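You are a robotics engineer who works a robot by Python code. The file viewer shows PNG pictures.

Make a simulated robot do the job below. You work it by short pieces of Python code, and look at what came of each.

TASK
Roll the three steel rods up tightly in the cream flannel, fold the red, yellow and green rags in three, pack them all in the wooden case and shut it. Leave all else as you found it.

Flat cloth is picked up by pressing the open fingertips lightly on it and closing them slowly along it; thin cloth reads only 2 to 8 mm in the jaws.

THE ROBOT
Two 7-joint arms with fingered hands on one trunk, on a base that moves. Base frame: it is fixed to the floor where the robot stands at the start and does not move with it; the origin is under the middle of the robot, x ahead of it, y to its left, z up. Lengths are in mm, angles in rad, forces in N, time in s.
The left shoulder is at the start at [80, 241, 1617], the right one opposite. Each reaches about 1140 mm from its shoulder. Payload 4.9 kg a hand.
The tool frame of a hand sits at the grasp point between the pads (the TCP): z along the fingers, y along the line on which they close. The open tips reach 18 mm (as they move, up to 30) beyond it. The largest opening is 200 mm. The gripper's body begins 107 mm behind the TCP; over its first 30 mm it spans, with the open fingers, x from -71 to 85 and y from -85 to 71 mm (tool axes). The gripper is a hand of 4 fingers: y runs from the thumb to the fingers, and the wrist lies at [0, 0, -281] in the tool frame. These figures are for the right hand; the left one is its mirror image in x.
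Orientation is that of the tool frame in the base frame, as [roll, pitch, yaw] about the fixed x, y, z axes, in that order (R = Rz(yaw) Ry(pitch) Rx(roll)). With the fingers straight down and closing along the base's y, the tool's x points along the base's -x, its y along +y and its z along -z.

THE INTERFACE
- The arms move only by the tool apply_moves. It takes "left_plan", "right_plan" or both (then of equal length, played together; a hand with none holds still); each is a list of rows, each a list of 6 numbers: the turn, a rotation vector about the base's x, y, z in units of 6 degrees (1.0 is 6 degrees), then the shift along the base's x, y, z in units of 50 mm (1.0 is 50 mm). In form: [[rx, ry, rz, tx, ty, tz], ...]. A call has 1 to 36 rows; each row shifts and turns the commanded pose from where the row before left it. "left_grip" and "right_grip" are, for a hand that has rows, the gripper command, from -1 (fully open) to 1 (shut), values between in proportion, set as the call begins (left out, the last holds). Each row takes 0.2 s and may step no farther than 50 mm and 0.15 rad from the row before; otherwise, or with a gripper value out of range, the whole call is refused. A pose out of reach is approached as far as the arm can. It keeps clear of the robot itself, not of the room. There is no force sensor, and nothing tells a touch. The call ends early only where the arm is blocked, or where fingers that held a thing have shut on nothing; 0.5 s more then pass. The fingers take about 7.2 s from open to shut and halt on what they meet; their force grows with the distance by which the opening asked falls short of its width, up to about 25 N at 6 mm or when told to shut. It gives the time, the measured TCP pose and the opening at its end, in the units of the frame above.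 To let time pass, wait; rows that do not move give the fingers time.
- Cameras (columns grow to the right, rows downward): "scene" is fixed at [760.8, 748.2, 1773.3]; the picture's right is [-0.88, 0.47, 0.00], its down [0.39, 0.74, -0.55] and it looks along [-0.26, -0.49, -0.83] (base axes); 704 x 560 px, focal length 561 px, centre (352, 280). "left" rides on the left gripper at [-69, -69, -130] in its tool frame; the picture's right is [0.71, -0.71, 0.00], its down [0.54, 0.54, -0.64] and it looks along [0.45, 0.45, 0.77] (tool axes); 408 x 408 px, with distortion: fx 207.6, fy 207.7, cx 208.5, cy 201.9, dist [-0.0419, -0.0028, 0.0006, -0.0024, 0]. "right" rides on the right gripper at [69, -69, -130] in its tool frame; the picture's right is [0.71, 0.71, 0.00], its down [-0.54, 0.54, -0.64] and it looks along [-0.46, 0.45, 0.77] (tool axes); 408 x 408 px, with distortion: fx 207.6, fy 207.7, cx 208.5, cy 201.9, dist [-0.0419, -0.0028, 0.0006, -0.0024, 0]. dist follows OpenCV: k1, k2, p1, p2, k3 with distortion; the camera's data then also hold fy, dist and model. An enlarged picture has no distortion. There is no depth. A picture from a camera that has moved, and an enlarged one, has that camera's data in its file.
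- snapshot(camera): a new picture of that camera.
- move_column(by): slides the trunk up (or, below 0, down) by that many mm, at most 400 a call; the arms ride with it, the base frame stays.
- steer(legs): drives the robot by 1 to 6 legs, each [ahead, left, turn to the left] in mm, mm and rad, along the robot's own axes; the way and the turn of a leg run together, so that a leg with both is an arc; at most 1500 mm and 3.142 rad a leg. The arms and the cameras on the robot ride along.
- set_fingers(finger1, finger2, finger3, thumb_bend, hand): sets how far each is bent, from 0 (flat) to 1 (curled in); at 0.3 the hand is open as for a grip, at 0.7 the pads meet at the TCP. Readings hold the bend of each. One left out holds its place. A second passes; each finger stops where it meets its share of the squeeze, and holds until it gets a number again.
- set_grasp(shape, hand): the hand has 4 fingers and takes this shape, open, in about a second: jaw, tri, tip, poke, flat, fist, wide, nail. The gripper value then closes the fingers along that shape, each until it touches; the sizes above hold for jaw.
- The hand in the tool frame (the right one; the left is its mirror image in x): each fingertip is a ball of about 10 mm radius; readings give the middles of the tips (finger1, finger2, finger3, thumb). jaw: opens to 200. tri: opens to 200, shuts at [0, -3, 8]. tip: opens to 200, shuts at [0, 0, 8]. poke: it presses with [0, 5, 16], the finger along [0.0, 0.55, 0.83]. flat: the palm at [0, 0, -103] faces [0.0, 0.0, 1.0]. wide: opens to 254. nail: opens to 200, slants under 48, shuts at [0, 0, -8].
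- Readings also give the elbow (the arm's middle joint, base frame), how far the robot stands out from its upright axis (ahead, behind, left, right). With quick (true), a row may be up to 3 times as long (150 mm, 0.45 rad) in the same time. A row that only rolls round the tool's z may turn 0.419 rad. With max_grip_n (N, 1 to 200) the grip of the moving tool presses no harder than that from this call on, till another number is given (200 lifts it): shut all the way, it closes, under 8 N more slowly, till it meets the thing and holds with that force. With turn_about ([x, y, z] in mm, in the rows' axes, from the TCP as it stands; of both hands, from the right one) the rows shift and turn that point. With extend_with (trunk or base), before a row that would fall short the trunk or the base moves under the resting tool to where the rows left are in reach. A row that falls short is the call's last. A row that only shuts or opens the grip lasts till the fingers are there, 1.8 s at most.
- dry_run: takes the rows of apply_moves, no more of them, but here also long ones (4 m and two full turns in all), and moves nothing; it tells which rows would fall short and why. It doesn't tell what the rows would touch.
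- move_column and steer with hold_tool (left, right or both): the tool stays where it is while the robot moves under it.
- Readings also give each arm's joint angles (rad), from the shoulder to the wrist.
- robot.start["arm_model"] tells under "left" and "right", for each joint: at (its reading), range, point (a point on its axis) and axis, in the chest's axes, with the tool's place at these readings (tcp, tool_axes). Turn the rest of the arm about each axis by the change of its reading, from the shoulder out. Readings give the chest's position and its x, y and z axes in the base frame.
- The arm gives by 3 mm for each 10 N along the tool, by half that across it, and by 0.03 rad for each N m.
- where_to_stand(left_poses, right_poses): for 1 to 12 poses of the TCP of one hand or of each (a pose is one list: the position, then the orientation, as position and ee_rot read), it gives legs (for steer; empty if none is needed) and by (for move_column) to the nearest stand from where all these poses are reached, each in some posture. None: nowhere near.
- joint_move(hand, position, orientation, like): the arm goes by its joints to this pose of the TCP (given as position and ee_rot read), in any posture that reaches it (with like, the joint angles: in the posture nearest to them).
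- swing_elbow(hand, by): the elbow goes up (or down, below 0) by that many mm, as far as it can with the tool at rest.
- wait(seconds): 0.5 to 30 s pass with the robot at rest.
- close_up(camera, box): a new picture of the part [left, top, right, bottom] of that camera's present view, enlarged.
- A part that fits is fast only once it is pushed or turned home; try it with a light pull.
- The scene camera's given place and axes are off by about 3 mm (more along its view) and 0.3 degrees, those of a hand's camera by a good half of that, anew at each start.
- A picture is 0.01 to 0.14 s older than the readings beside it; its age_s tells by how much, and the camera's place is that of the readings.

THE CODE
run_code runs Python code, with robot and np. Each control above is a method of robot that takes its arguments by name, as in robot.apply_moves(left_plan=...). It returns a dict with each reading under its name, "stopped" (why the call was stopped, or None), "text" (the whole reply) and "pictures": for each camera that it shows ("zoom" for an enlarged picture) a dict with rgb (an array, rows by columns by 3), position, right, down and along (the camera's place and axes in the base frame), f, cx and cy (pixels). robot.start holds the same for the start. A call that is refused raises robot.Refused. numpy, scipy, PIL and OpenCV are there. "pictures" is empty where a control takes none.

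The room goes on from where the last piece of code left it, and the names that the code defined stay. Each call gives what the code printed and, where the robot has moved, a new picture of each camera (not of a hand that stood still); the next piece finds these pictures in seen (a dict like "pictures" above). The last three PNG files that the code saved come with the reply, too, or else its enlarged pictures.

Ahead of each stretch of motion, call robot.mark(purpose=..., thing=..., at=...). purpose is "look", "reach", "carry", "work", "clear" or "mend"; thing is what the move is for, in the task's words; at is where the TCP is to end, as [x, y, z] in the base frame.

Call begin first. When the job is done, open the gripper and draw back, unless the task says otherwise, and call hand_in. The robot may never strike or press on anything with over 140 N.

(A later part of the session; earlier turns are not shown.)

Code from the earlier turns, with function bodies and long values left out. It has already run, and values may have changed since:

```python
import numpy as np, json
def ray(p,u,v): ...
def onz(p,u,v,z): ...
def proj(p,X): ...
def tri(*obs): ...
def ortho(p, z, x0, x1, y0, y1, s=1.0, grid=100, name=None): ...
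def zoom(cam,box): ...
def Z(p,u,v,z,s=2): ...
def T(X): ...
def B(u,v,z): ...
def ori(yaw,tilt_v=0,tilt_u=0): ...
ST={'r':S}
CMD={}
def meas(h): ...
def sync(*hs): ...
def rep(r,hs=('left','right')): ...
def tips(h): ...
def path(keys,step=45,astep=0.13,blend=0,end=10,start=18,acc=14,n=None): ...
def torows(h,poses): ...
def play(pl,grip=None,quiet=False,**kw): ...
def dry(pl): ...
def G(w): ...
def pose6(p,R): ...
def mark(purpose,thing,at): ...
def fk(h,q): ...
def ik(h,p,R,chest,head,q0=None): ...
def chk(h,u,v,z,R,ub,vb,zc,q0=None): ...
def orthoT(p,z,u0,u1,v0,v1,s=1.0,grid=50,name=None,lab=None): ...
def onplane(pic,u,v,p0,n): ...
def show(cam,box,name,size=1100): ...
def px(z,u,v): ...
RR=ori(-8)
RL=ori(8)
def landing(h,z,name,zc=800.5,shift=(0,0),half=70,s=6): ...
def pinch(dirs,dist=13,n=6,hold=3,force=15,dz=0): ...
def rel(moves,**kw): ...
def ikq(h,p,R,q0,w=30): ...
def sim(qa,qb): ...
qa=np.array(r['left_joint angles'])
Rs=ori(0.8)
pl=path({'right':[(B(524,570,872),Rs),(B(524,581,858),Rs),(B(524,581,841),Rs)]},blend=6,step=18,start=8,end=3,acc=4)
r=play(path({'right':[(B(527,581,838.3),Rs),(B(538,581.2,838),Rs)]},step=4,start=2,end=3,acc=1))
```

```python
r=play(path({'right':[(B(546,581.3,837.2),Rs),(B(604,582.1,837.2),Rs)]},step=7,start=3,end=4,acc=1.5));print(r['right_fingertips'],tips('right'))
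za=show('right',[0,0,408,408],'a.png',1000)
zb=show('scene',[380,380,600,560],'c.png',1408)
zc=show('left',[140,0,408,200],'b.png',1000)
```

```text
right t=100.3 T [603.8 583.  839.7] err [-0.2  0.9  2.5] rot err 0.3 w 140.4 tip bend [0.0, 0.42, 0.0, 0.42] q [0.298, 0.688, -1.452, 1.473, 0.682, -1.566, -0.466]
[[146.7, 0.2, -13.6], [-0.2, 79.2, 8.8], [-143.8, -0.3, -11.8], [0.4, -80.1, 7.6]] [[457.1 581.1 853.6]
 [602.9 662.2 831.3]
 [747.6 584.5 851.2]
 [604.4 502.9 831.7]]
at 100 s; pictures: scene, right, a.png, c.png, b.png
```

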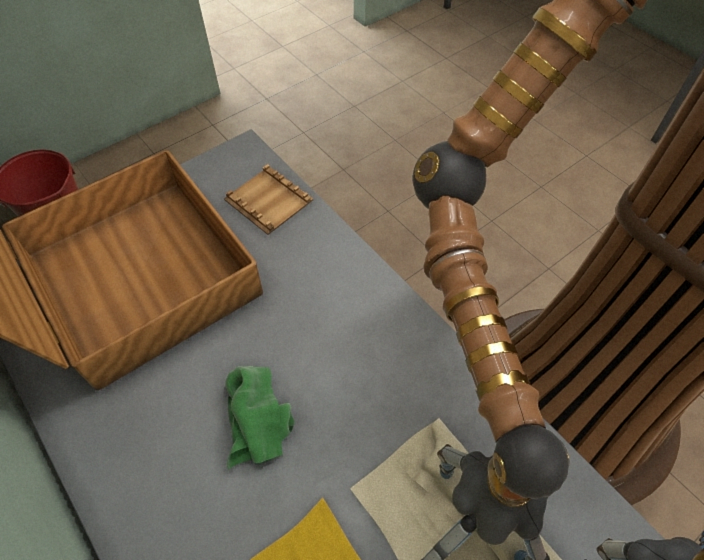

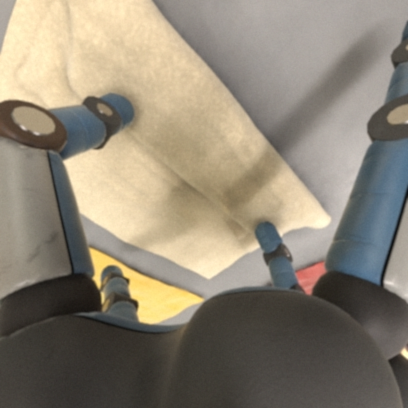

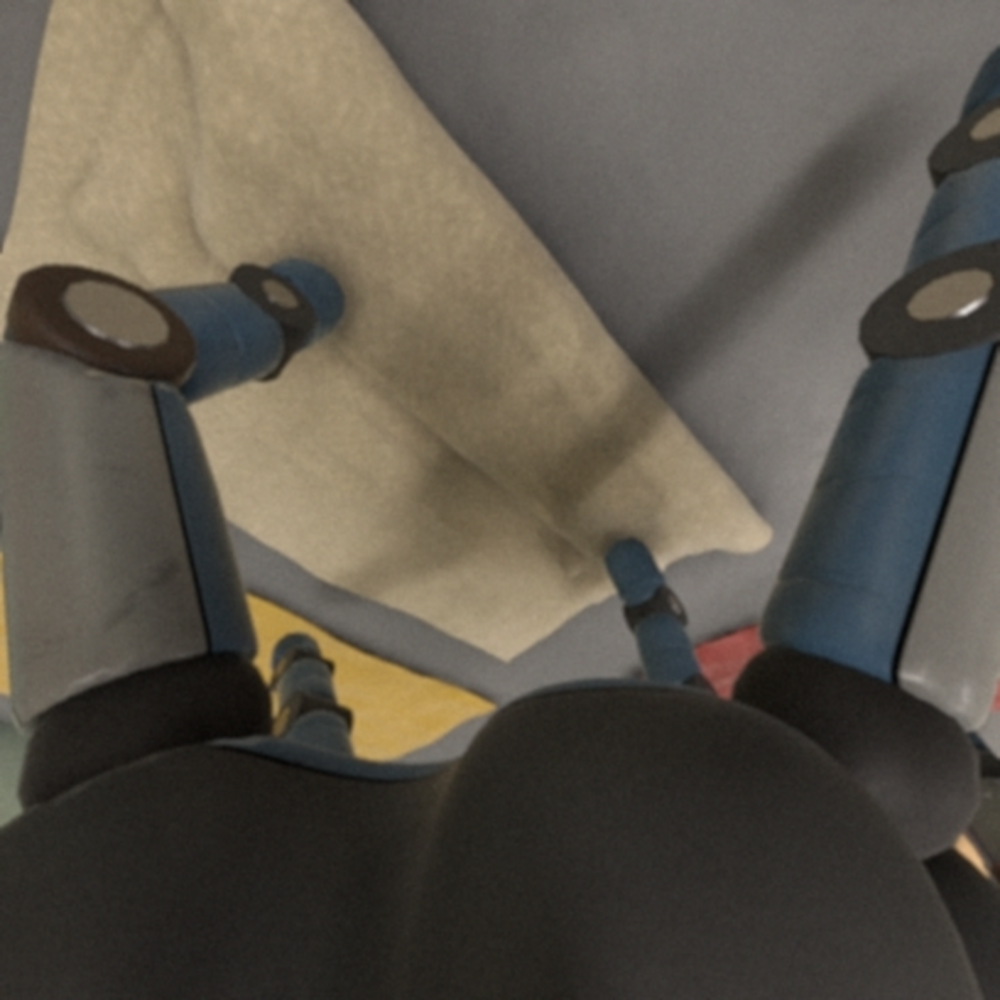

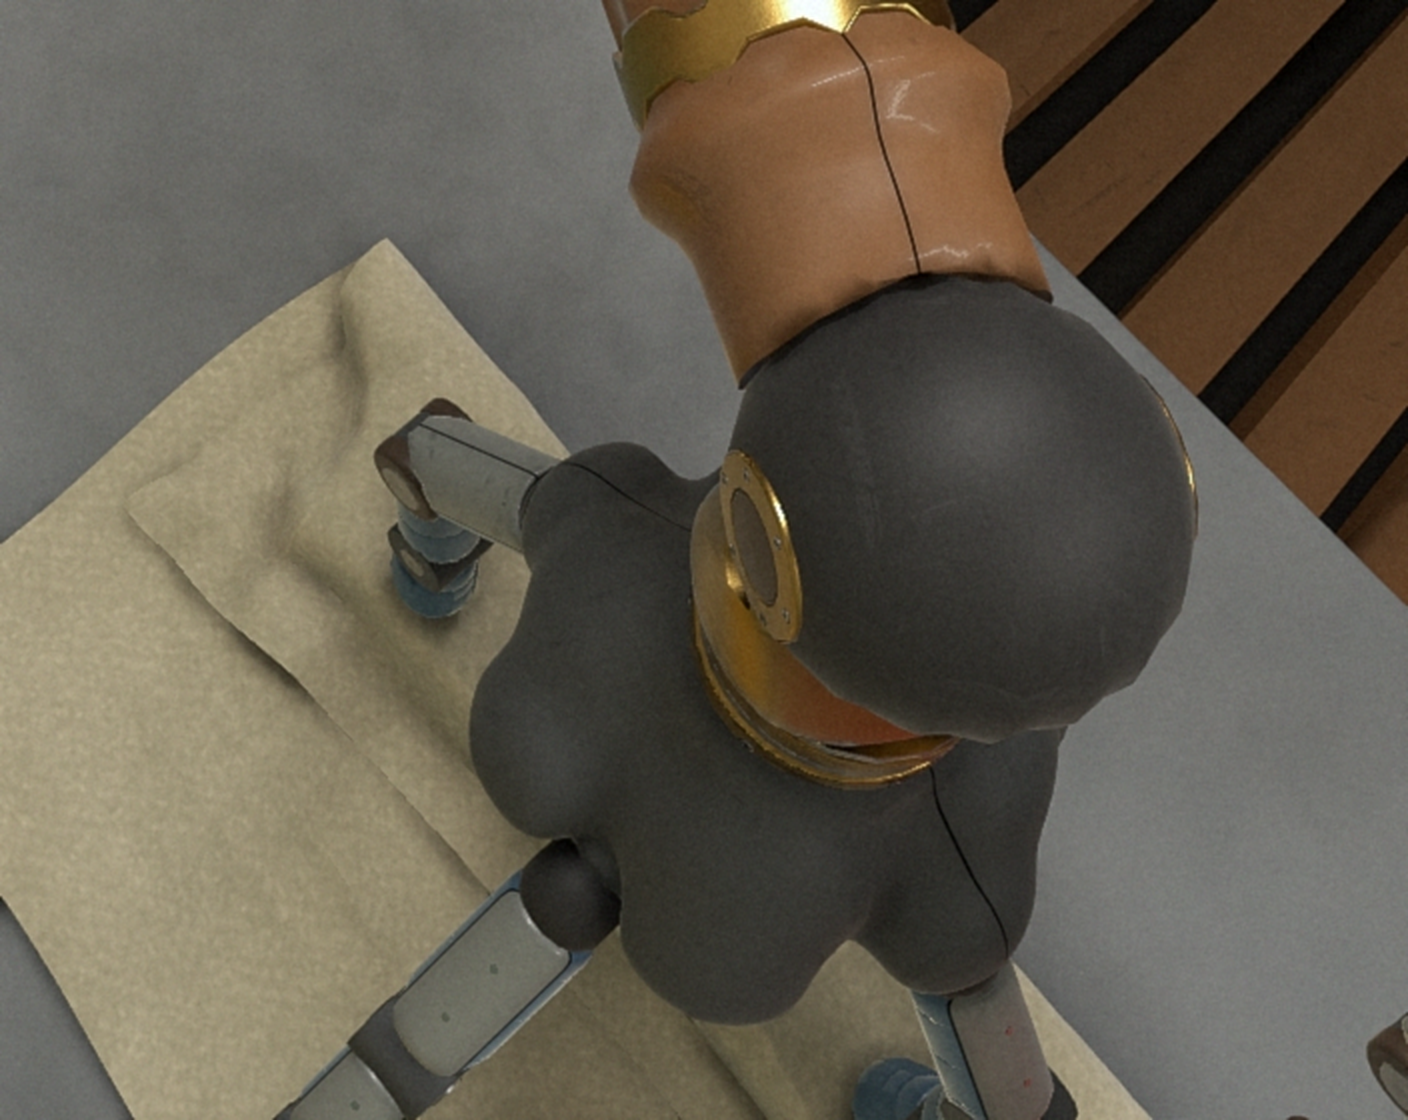

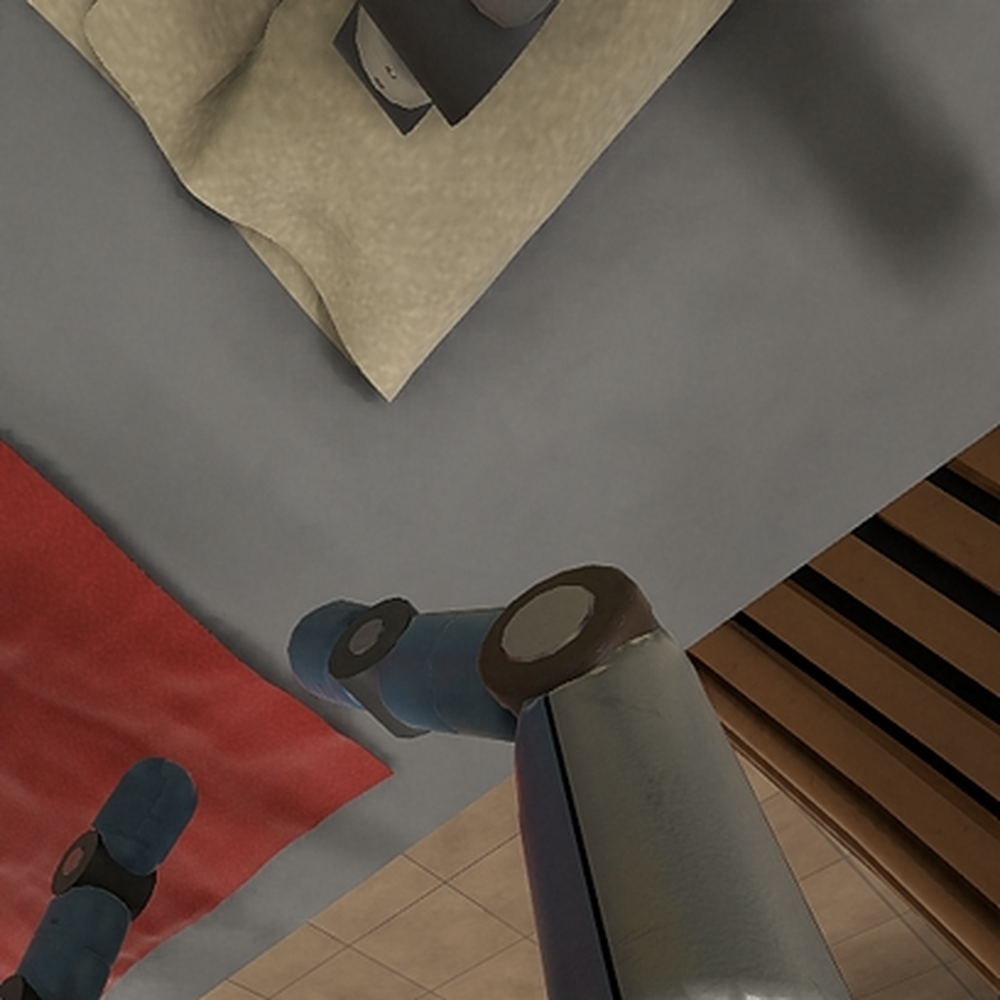

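```python
orthoT(zb,803,520,780,400,740,4,grid=10,name='a.png')
orthoT(zb,820,520,780,400,740,4,grid=10,name='b.png')
orthoT(za,815,520,780,400,760,3.6,grid=10,name='c.png')
```

```text
at 100 s; pictures: a.png, b.png, c.png
```

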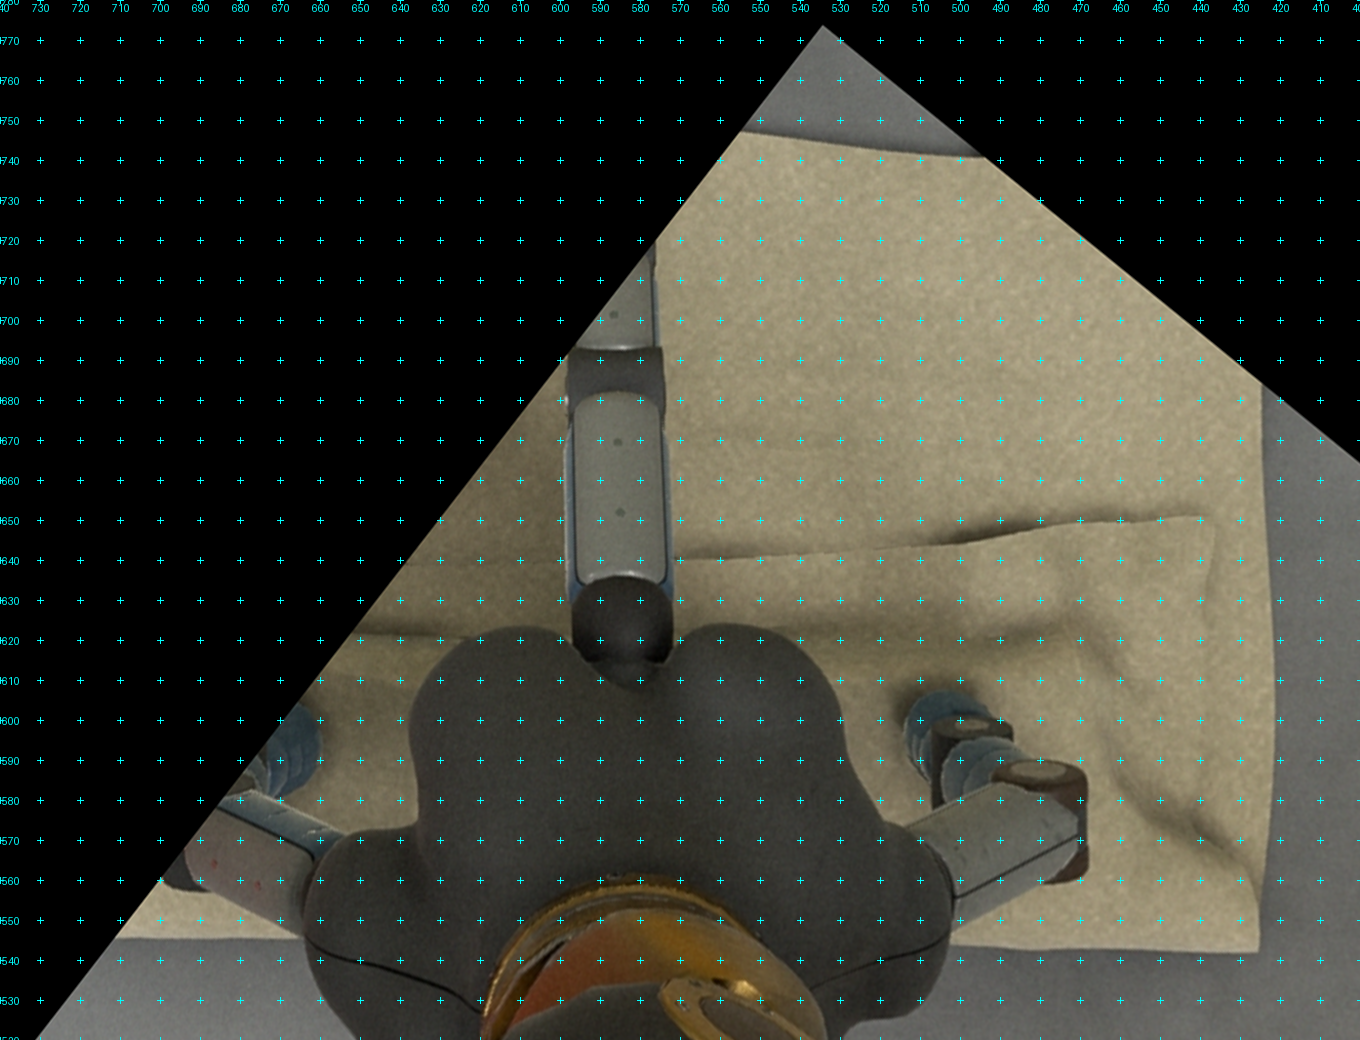

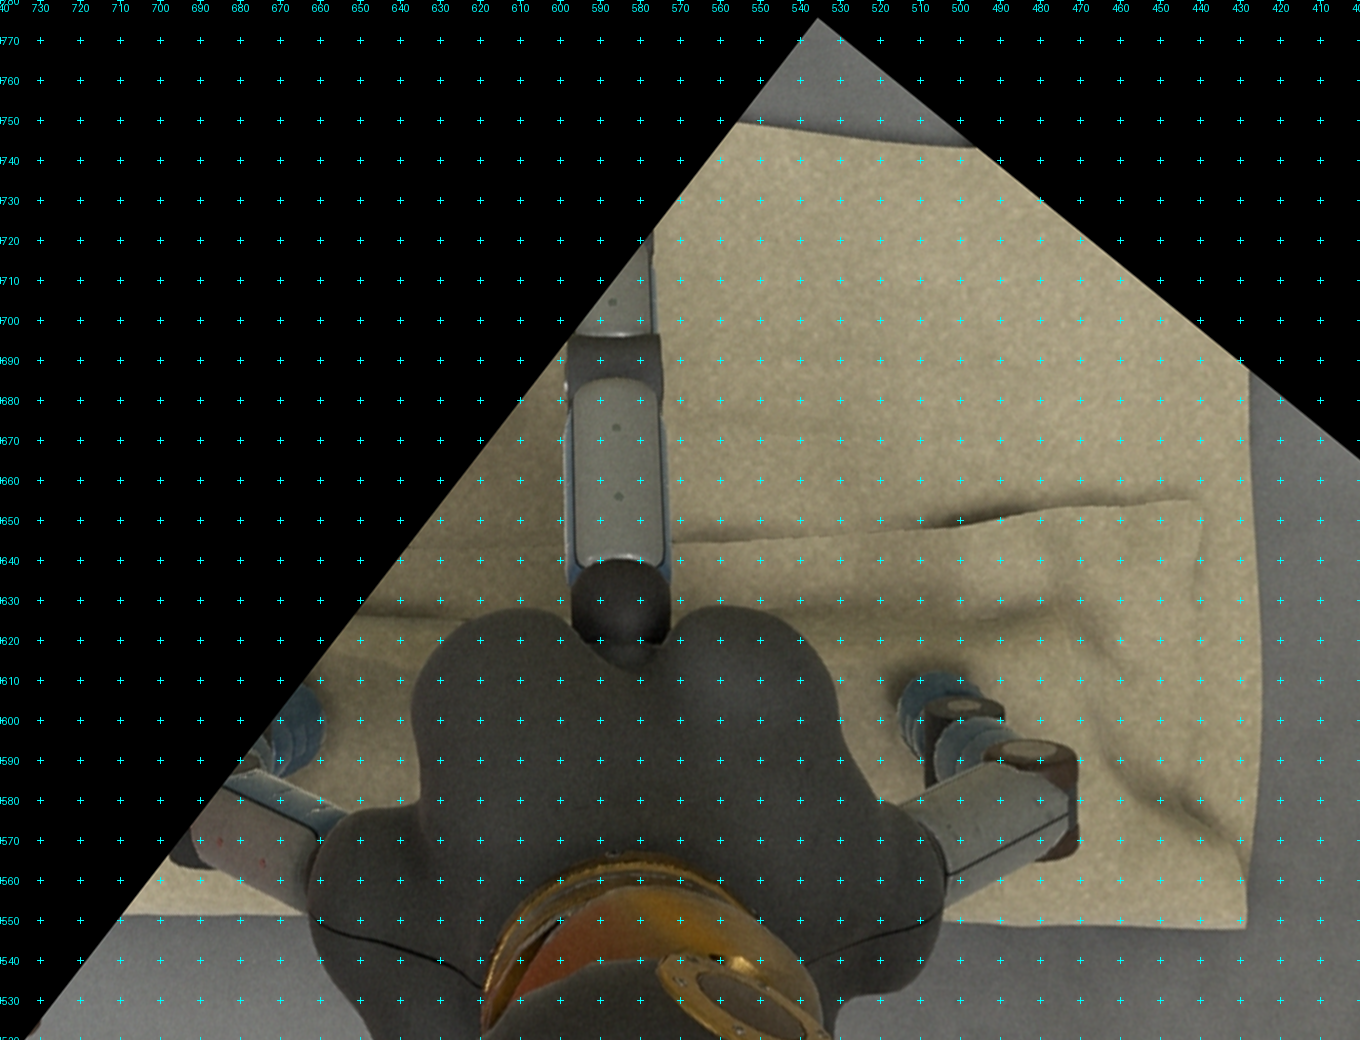

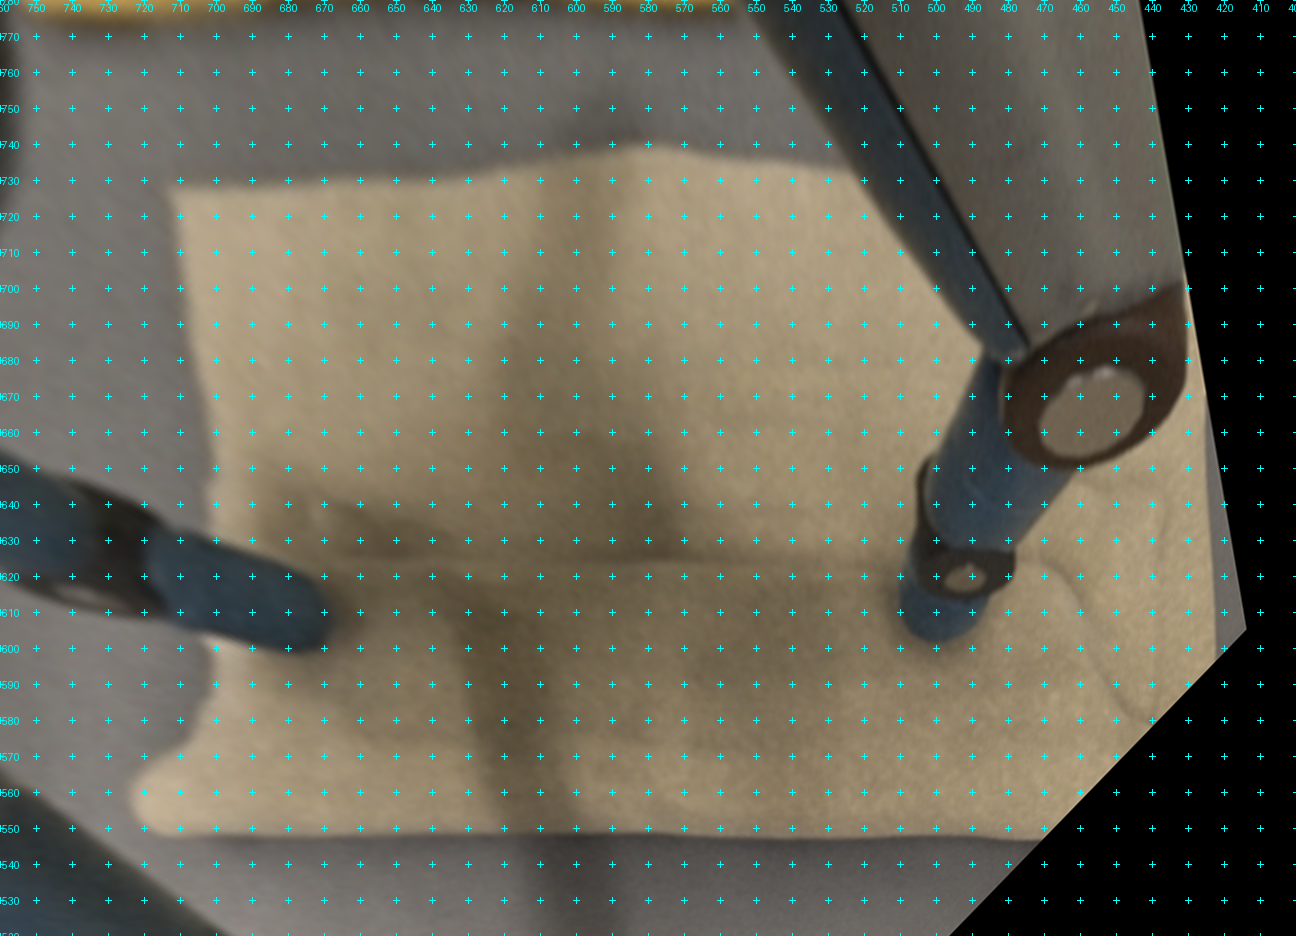

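```python
def tcp_for(ut,zt,v=581.8): return (B(ut+0.4,v,zt+8.2),Rs)
RC=21.2;ZB=810.5
poses=[tcp_for(599,829),tcp_for(594,829),tcp_for(593,834),tcp_for(598,839),tcp_for(610,839),tcp_for(622,834),tcp_for(628,826),tcp_for(627.5,820),]
b0=605.
for ph in np.arange(70,-26,-7.9):
    a=np.radians(ph);c=b0-RC*np.radians(70-ph);ind=0.5+1.7*np.cos(a)**2
    poses.append(tcp_for(c+(RC-ind)*np.sin(a),ZB+(RC-ind)*np.cos(a)))
u_last=T(poses[-1][0])[0]
poses+= [tcp_for(u_last-6,828.8),tcp_for(u_last-12,829),tcp_for(u_last-15,833),tcp_for(u_last-15,843),tcp_for(u_last-15,858)]
print(len(poses),[T(p[0])[[0,2]].round(1).tolist() for p in poses])
mark('mend','cream flannel',poses[-1][0])
r=play({'right':poses})
za=show('right',[0,0,408,408],'a.png',1000)
zb=show('scene',[380,380,600,560],'c.png',1408)
orthoT(zb,815,480,780,400,740,4,grid=10,name='b.png')
```

```text
26 [[599.4, 837.2], [594.4, 837.2], [593.4, 842.2], [598.4, 847.2], [610.4, 847.2], [622.4, 842.2], [628.4, 834.2], [627.9, 828.2], [624.7, 825.7], [620.4, 828.2], [615.9, 830.5], [611.0, 832.4], [605.9, 834.1], [600.7, 835.4], [595.3, 836.5], [589.8, 837.2], [584.3, 837.6], [578.7, 837.7], [573.2, 837.5], [567.7, 837.0], [562.2, 836.2], [556.6, 837.0], [550.6, 837.2], [547.6, 841.2], [547.6, 851.2], [547.6, 866.2]]
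right t=106.1 T [546.5 582.  865.8] err [-1.2  0.2 -0.4] rot err 0.1 w 141.4 tip bend [0.0, 0.42, 0.0, 0.42] q [0.389, 0.635, -1.529, 1.672, 0.639, -1.676, -0.377]
at 106 s; pictures: scene, right, a.png, c.png, b.png
```

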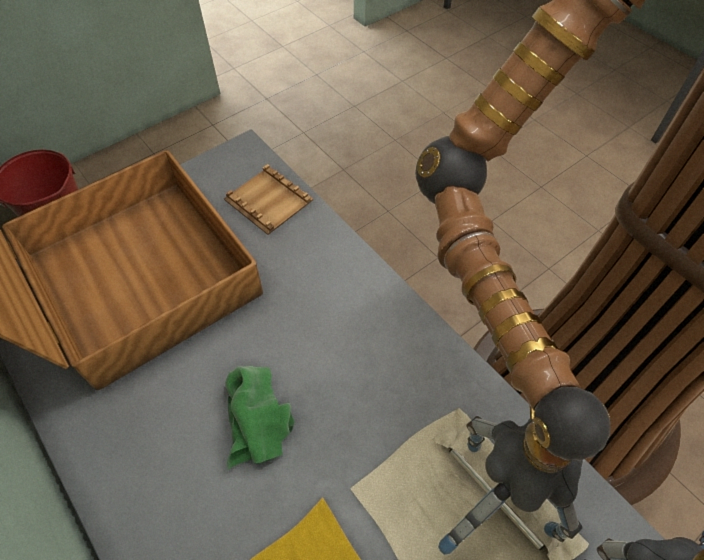

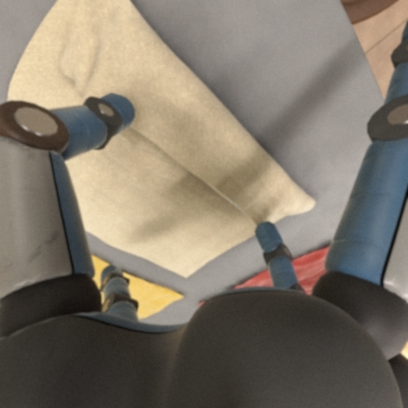

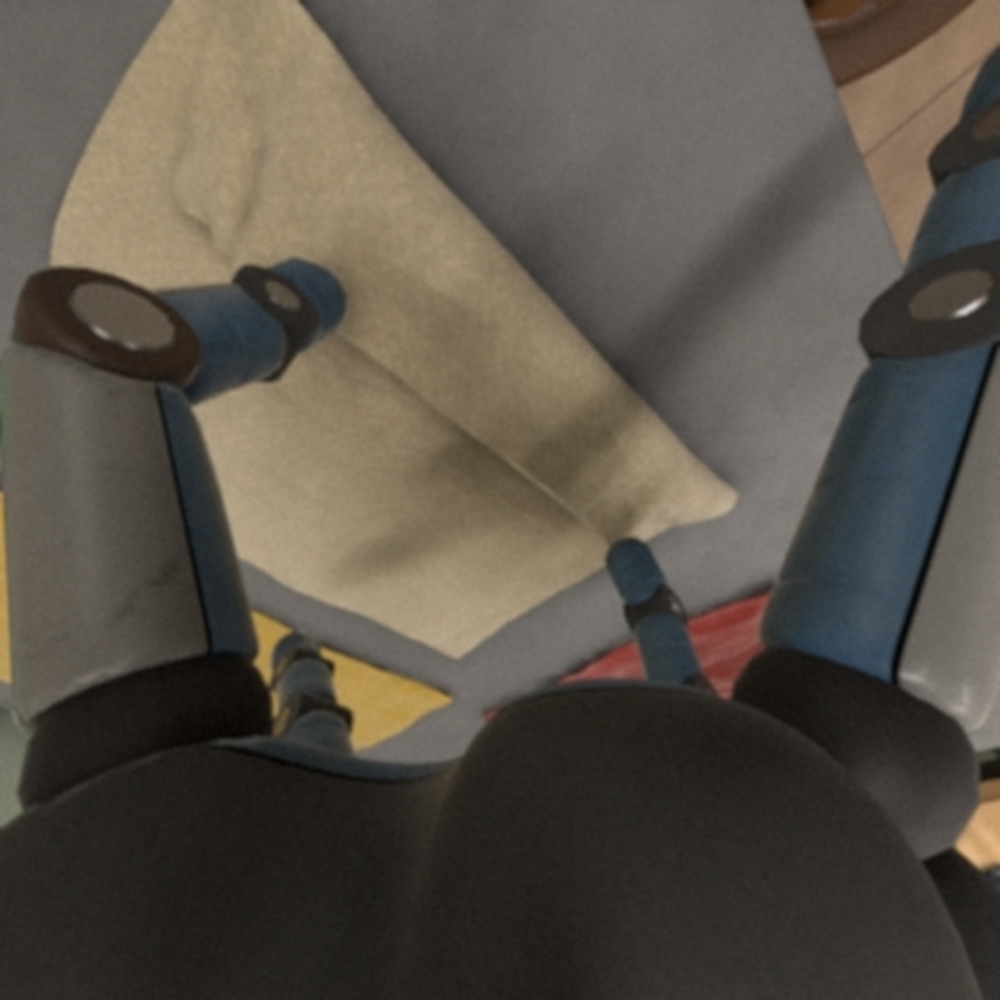

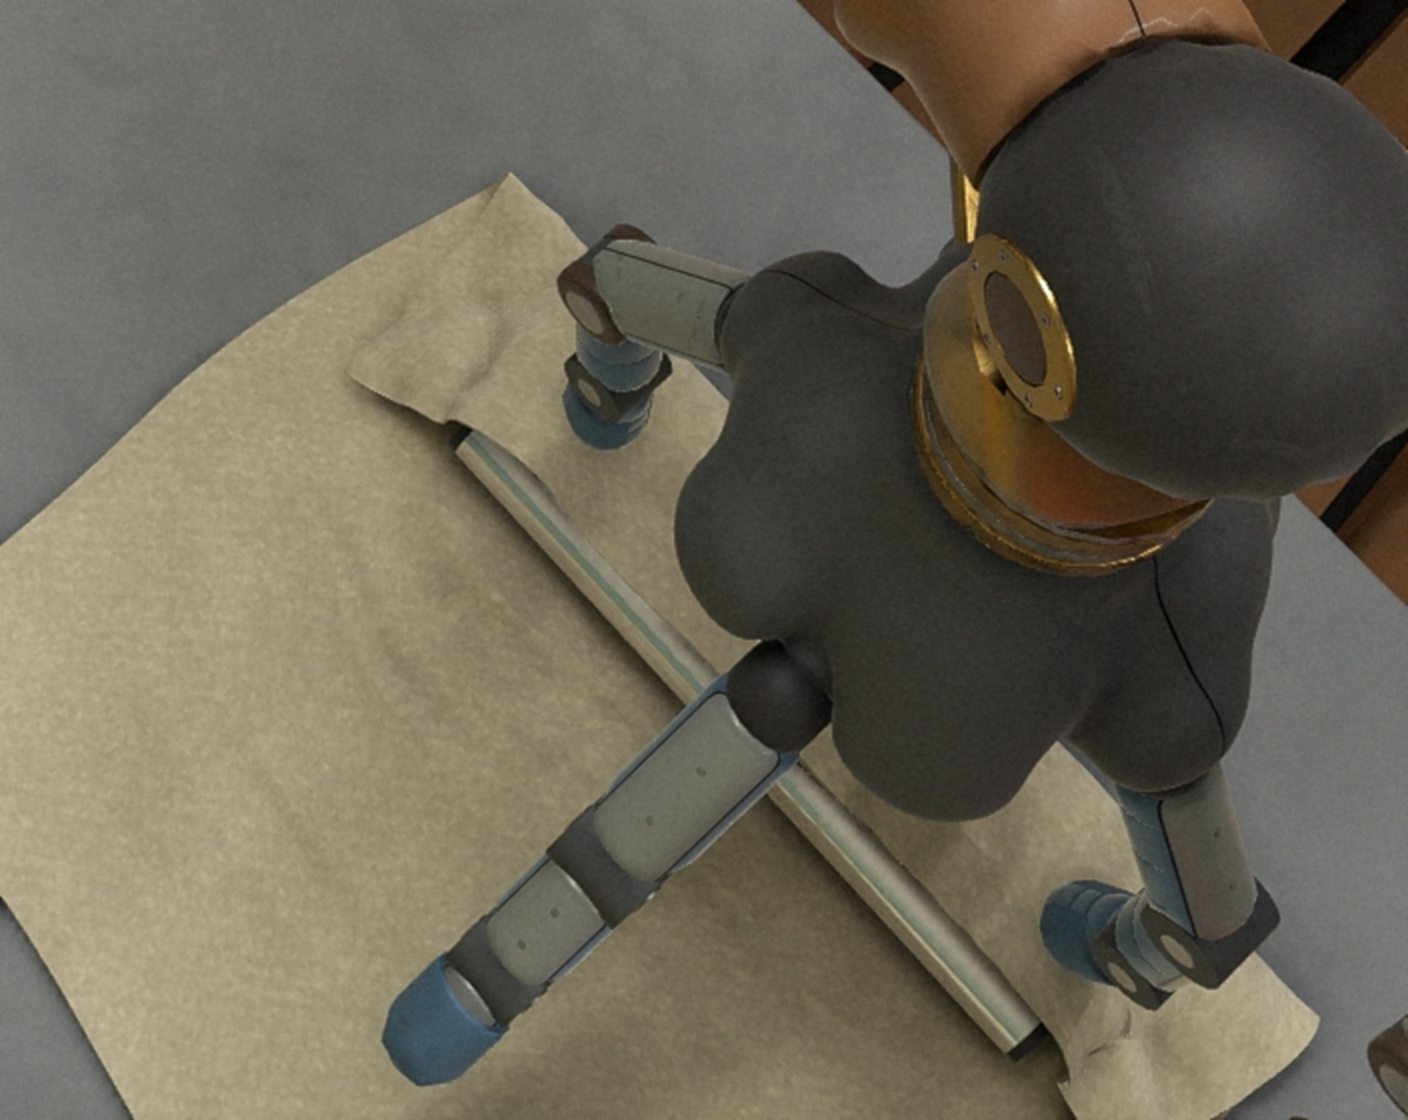

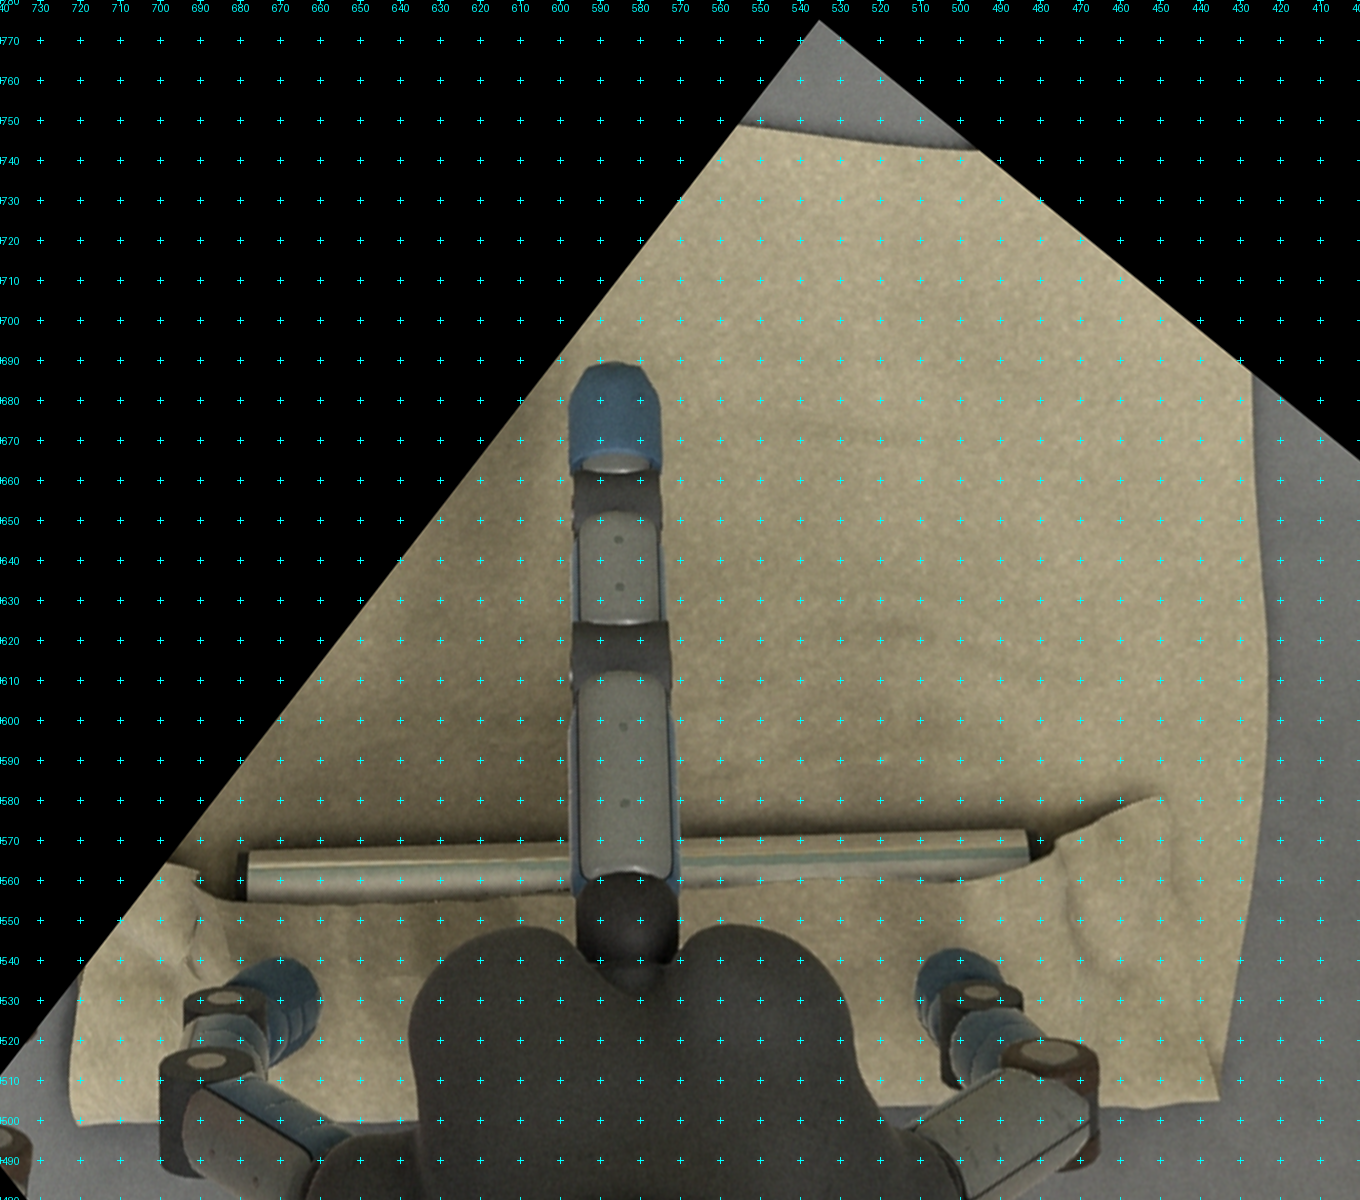

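```python
print('far left',T(onz(*px(za,458,658),800.5)))
zd=show('scene',[330,440,450,560],'x.png',1000);orthoT(zd,800.5,700,800,400,520,8,grid=10,name='a.png')
orthoT(za,800.5,680,820,600,800,6,grid=10,name='b.png')
qa=np.array(ST['r']['left_joint angles']);ch=np.array(ST['r']['chest position'])
for tgt in ((700,780,900),(640,820,910)):
  for q0 in ([0.3,0.4,-0.4,1.5,0.2,-1.8,-1.3],[0.7,0.5,-1.0,1.5,0.4,-1.8,-1.0]):
    qb,e=ikq('left',B(*tgt),ori(-180),q0);print([round(float(x),2) for x in qb],e);sim(qa,qb)
```

```text
far left [743.5 728.7 800.5]
[0.3, 0.35, -0.33, 1.56, 0.11, -1.89, -1.53] 1.3895198637416572e-05
[[543.6 790.9 909.1   0. ]
 [517.8 765.4 874.8   4.5]
 [504.5 734.2 852.    8.3]
 [504.8 702.4 839.9  11.2]
 [518.2 675.1 837.1  12.9]
 [542.5 656.7 841.7  13.6]
 [574.5 650.8 851.6  13.1]
 [610.4 659.5 864.5  11.4]
 [646.  684.1 878.1   8.7]
 [677.2 724.5 890.4   4.8]
 [700.  780.  900.    0. ]]
[0.7, 0.46, -0.9, 1.56, 0.37, -1.84, -1.32] 2.7185214313066637e-05
[[543.6 790.9 909.1   0. ]
 [512.5 743.6 871.6   6.3]
 [500.5 690.  852.8  11.7]
 [508.2 639.3 850.4  15.8]
 [532.7 599.7 860.5  18.3]
 [568.7 577.2 877.9  19.3]
 [609.9 575.2 896.8  18.6]
 [649.6 595.3 912.   16.3]
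 [681.9 637.1 919.1  12.3]
 [700.7 699.4 915.4   6.8]
 [700.  780.  900.    0. ]]
[0.3, 0.22, -0.2, 1.75, 0.05, -1.97, -1.66] 2.638451462484219e-05
[[543.6 790.9 909.1   0. ]
 [519.  778.8 882.3   3.3]
 [504.2 761.6 863.9   6.2]
 [500.3 743.1 853.4   8.3]
 [506.9 727.1 850.1   9.6]
 [522.6 717.  852.8  10.1]
 [545.  715.6 860.4   9.7]
 [571.1 724.7 871.3   8.5]
 [597.8 745.2 884.1   6.4]
 [621.8 777.2 897.4   3.6]
 [640.  820.  910.    0. ]]
[0.7, 0.27, -0.68, 1.75, 0.18, -1.95, -1.54] 5.3037379639868005e-05
[[543.6 790.9 909.1   0. ]
 [513.3 768.2 878.6   4.4]
 [497.2 739.1 860.3   8.2]
 [496.3 709.8 853.2  10.9]
 [509.2 686.2 855.4  12.7]
 [532.6 673.1 864.3  13.3]
 [561.9 673.8 877.1  12.7]
 [592.  689.6 890.7  11.1]
 [618.  720.3 902.3   8.4]
 [635.4 764.6 909.3   4.6]
 [640.  820.  910.    0. ]]
at 106 s; pictures: x.png, a.png, b.png
```

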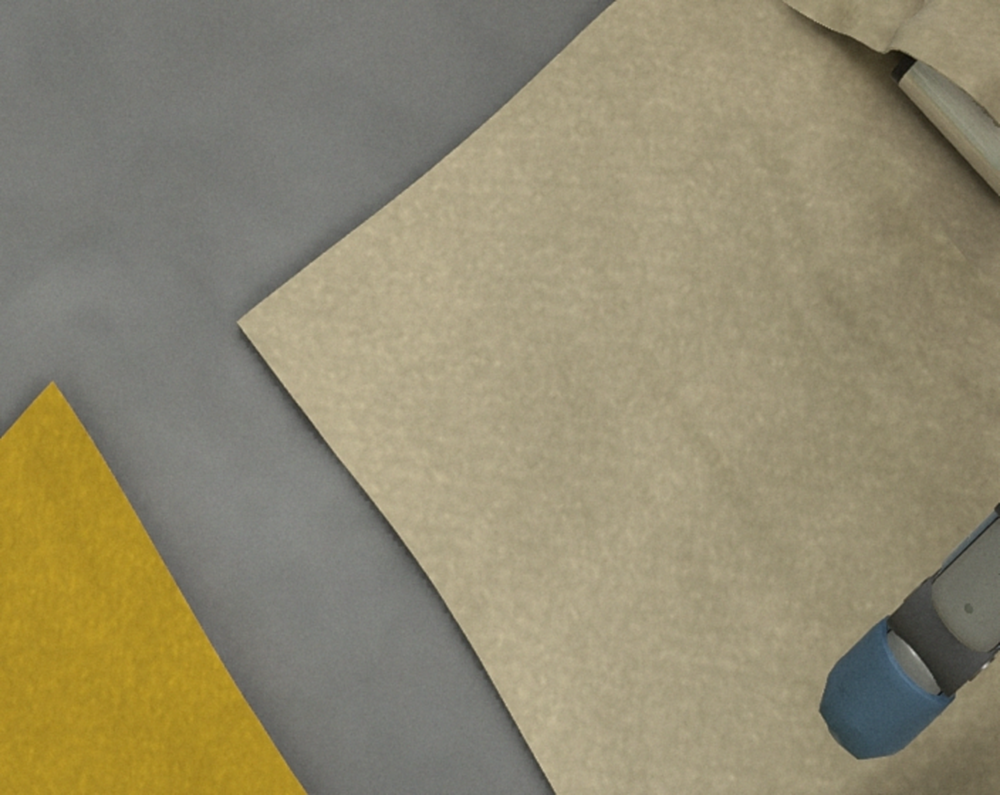

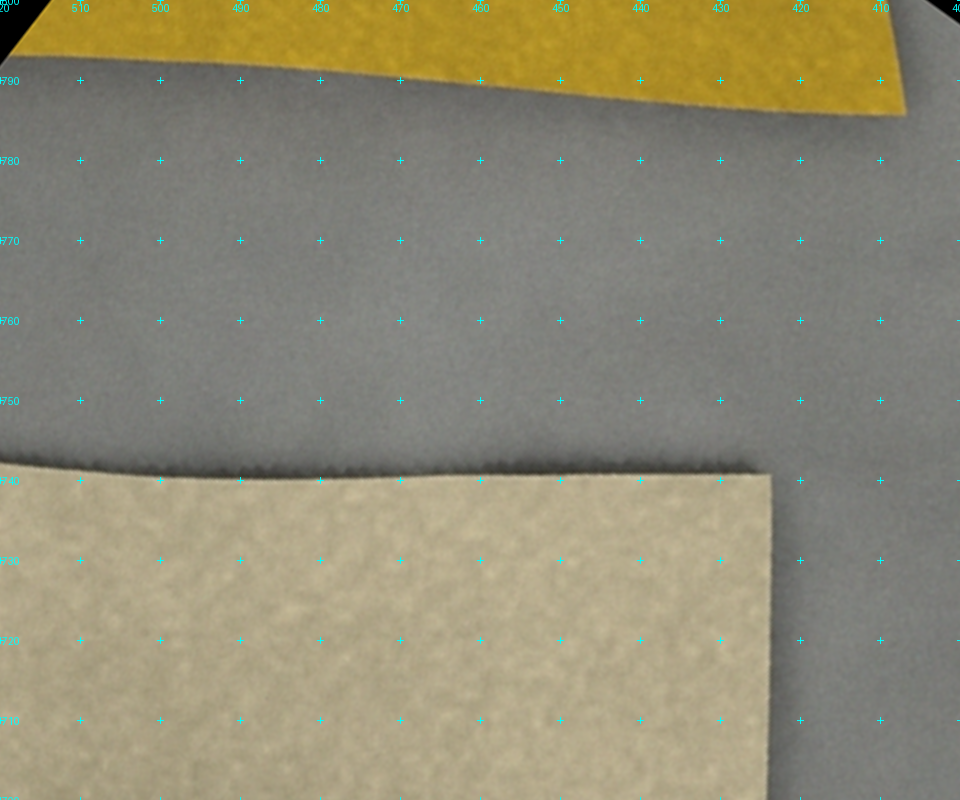

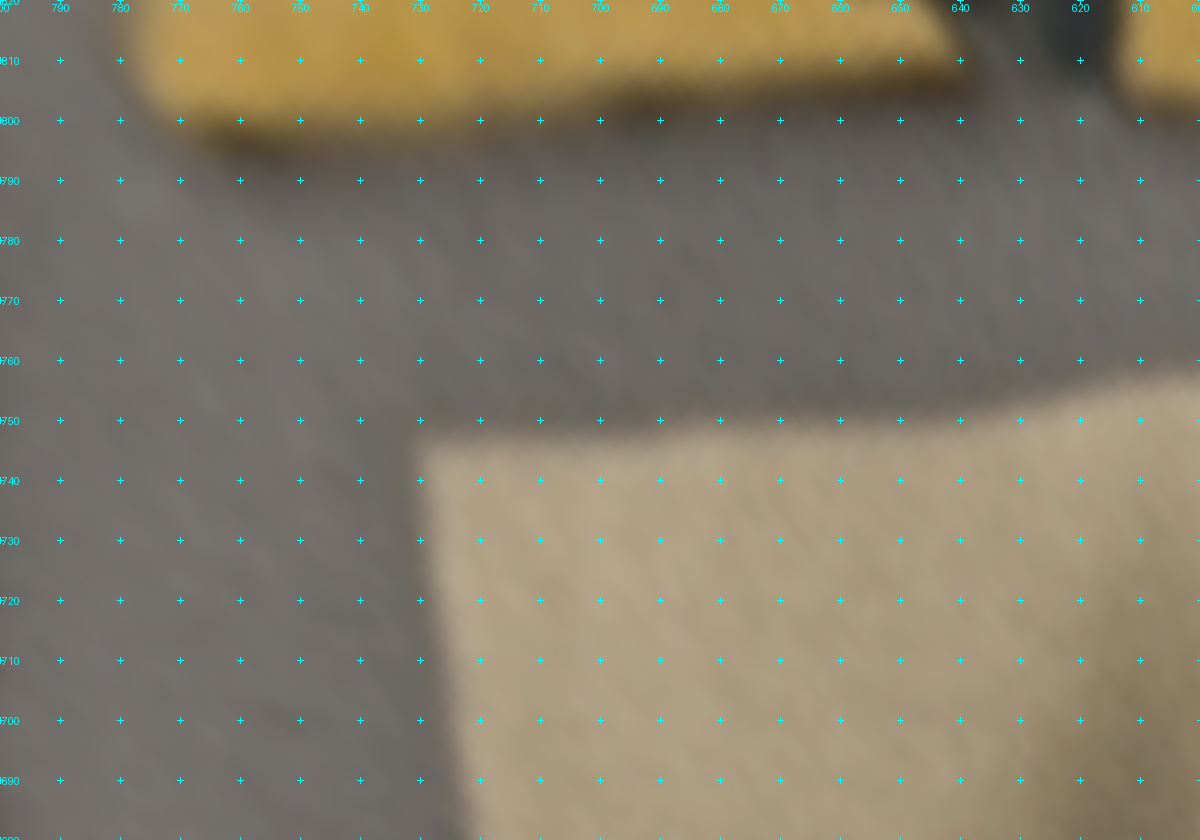

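```python
sync('left');CMD['left']=(CMD['left'][0],ori(-5))
RR=ori(0)
mark('reach','cream flannel',B(737,452,819))
pl=path({'right':[(B(700,470,868),RR),(B(737.5,452,842),RR)],'left':[(B(555,850,905),ori(-30)),(B(560,880,905),ori(-45))]},blend=12,step=14,start=6,end=5,acc=3,n=20)
r=play(pl,grip={'right':G(30),'left':G(30)})
qa=np.array(r['left_joint angles']);ch=np.array(r['chest position'])
for tgt in ((660,860,915),):
  for q0 in ([0.5,0.3,-0.4,1.5,0.2,-1.8,-1.3],[0.9,0.4,-0.9,1.5,0.4,-1.8,-1.0]):
    qb,e=ikq('left',B(*tgt),ori(-180),q0);print([round(float(x),2) for x in qb],e);sim(qa,qb)
```

```text
right t=110.9 T [736.5 452.  841.6] err [-1.  -0.  -0.4] rot err 0.2 w 28.6 tip bend [0.0, 0.64, 0.0, 0.64] q [0.396, 0.803, -1.374, 1.241, 0.787, -1.475, -0.768]
left t=110.9 T [560.1 881.1 904.2] err [ 0.1  1.1 -0.8] rot err 0.3 w 30.4 tip bend [0.0, 0.64, 0.0, 0.64] q [-1.606, -0.546, 1.492, 1.929, 0.565, -1.836, 1.079]
[0.5, 0.29, -0.37, 1.68, 0.11, -1.95, -1.67] 2.10486038794486e-05
[[559.3 881.7 908.3   0. ]
 [497.8 863.9 853.3   6.3]
 [454.9 828.1 815.8  11.6]
 [435.2 784.  794.9  15.5]
 [439.2 741.6 788.9  17.9]
 [463.9 710.1 795.3  18.7]
 [503.3 696.3 811.4  18. ]
 [550.2 704.2 834.   15.6]
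 [596.7 735.2 860.5  11.8]
 [635.4 788.1 888.1   6.5]
 [660.  860.  915.    0. ]]
[0.9, 0.39, -0.91, 1.68, 0.33, -1.91, -1.49] 3.620036601822162e-05
[[559.3 881.7 908.3   0. ]
 [484.6 845.4 844.    8.4]
 [437.7 785.8 806.4  15.4]
 [424.4 719.4 793.1  20.6]
 [442.5 661.8 799.6  23.8]
 [484.1 625.4 819.9  24.9]
 [537.8 617.4 847.4  23.7]
 [592.  639.6 875.3  20.5]
 [636.1 690.6 898.2  15.3]
 [661.3 766.  912.1   8.4]
 [660.  860.  915.    0. ]]
at 111 s; pictures: scene, right, left
```

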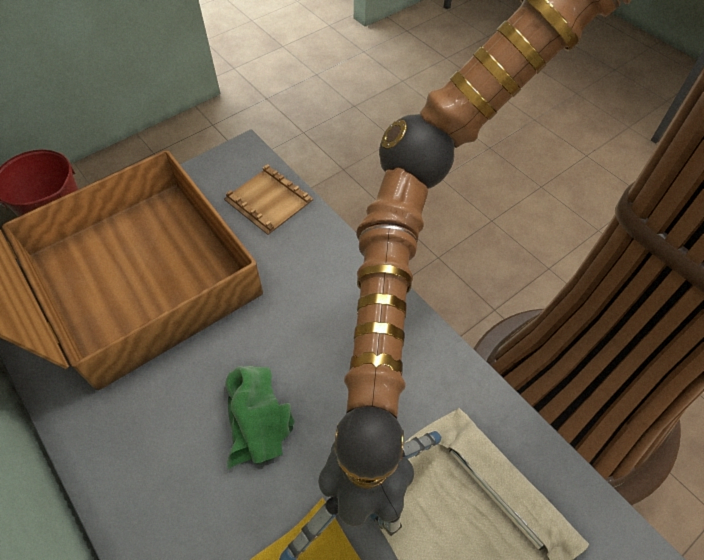

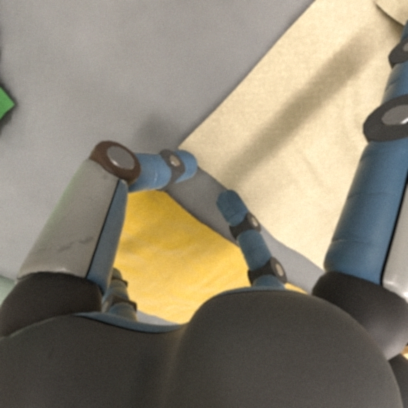

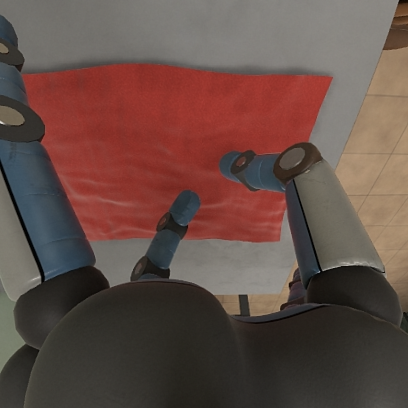

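```python
P_red=dict(seen)
mark('reach','cream flannel',B(739,701,819))
r=robot.swing_elbow(hand='left',by=-70);ST['r']=r;sync('left');rep(r,['left']);print(T(r['left_elbow']))
qa=np.array(r['left_joint angles']);ch=np.array(r['chest position'])
for tgt in ((640,880,915),):
  for q0 in ([0.5,0.3,-0.4,1.5,0.2,-1.8,-1.3],[0.9,0.4,-0.9,1.5,0.4,-1.8,-1.0]):
    qb,e=ikq('left',B(*tgt),ori(-180),q0);print([round(float(x),2) for x in qb],e);sim(qa,qb)
```

```text
left t=112.6 T [559.9 880.1 905. ] err [0. 0. 0.] rot err 0.0 w 30.4 tip bend [0.0, 0.64, 0.0, 0.64] q [-1.751, -0.166, 1.929, 1.934, 0.164, -1.983, 0.672]
[ 164.   827.1 1058. ]
[0.5, 0.25, -0.31, 1.73, 0.08, -1.97, -1.74] 2.591490018760678e-05
[[559.2 881.4 909.    0.4]
 [534.4 862.1 880.8   3.2]
 [520.3 837.6 861.5   6.2]
 [518.  812.3 851.3   8.5]
 [526.9 790.7 849.5  10. ]
 [544.7 777.  854.9  10.6]
 [568.2 773.8 865.7  10.2]
 [593.5 782.9 879.4   9. ]
 [616.3 804.3 893.8   6.8]
 [632.9 837.3 906.4   3.8]
 [640.  880.  915.    0. ]]
[0.9, 0.32, -0.82, 1.73, 0.25, -1.94, -1.59] 4.7451444389336226e-05
[[559.2 881.4 909.    0.4]
 [533.2 848.7 877.8   4.1]
 [522.5 809.9 859.8   8. ]
 [527.8 772.7 855.   11.1]
 [547.  743.8 861.7  13.1]
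 [575.2 728.7 876.4  14. ]
 [606.  730.  894.7  13.6]
 [633.3 748.  911.8  12. ]
 [651.2 781.2 923.1   9.2]
 [654.8 826.6 924.9   5.1]
 [640.  880.  915.    0. ]]
at 113 s; pictures: scene
```

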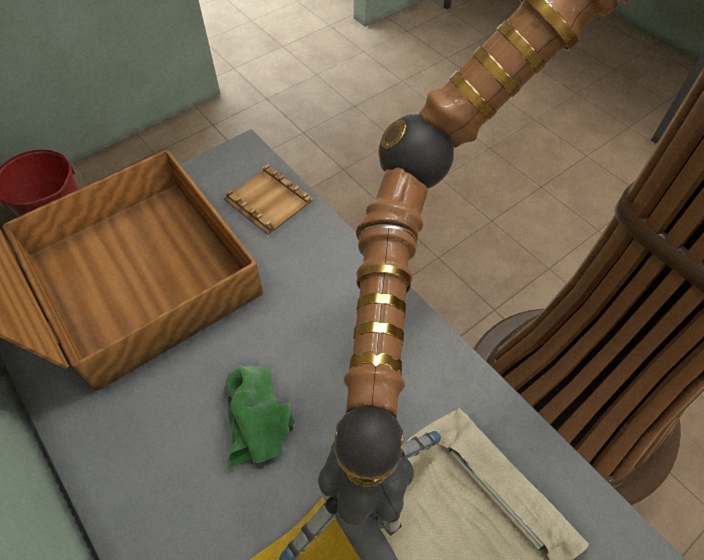

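```python
RL=ori(-180)
qb,e=ikq('left',B(640,900,918),RL,[0.7,0.28,-0.55,1.7,0.15,-1.96,-1.66]);print([round(float(x),2) for x in qb],e)
pp=pose6(B(640,900,918),RL)
r=robot.joint_move(hand='left',position=pp[:3],orientation=pp[3:],like=[float(x) for x in qb]);ST['r']=r;CMD['left']=(B(640,900,918),RL);rep(r,['left']);print(T(r['left_elbow']))
sync('left');CMD['left']=(CMD['left'][0],CMD['left'][1])
pl=path({'left':[(B(735,715,875),RL),(B(740,701,842),RL)]},blend=12,step=30,start=10,end=5,acc=6);dry(pl)
r=play(pl);print(T(r['left_elbow']),tips('left'),tips('right'))
za=show('right',[100,70,320,290],'x.png',1000);zc=show('left',[100,70,320,290],'x.png',1000)
landing('right',za,'a.png');landing('left',zc,'b.png')
```

```text
[0.7, 0.28, -0.51, 1.72, 0.15, -1.96, -1.72] 3.7539270867522584e-06
left t=121.3 T [640.  900.2 917.4] err [-0.   0.2 -0.6] rot err 0.3 w 30.4 tip bend [0.0, 0.64, 0.0, 0.64] q [0.691, 0.278, -0.494, 1.731, 0.148, -1.97, -1.724]
[ 245.2  833.2 1077. ]
every row is in reach
left fingertips at the last pose, as now bent (base frame): [[465.0, 793.0, 856.0], [613.0, 793.0, 835.0], [752.0, 843.0, 856.0], [604.0, 843.0, 835.0]]
left t=124.6 T [740.3 701.  842.7] err [0.3 0.  0.7] rot err 0.2 w 30.4 tip bend [0.0, 0.64, 0.0, 0.64] q [0.298, 0.442, -0.555, 1.335, 0.227, -1.709, -1.325]
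[ 330.4  791.9 1108. ] [[594.5 701.1 855.3]
 [740.2 676.5 834.4]
 [886.2 701.  855.8]
 [739.9 726.3 834.7]] [[589.9 451.4 855.3]
 [736.7 476.3 833.7]
 [882.8 451.4 854.8]
 [736.6 425.9 833.2]]
at 125 s; pictures: scene, left, x.png, a.png, b.png
```

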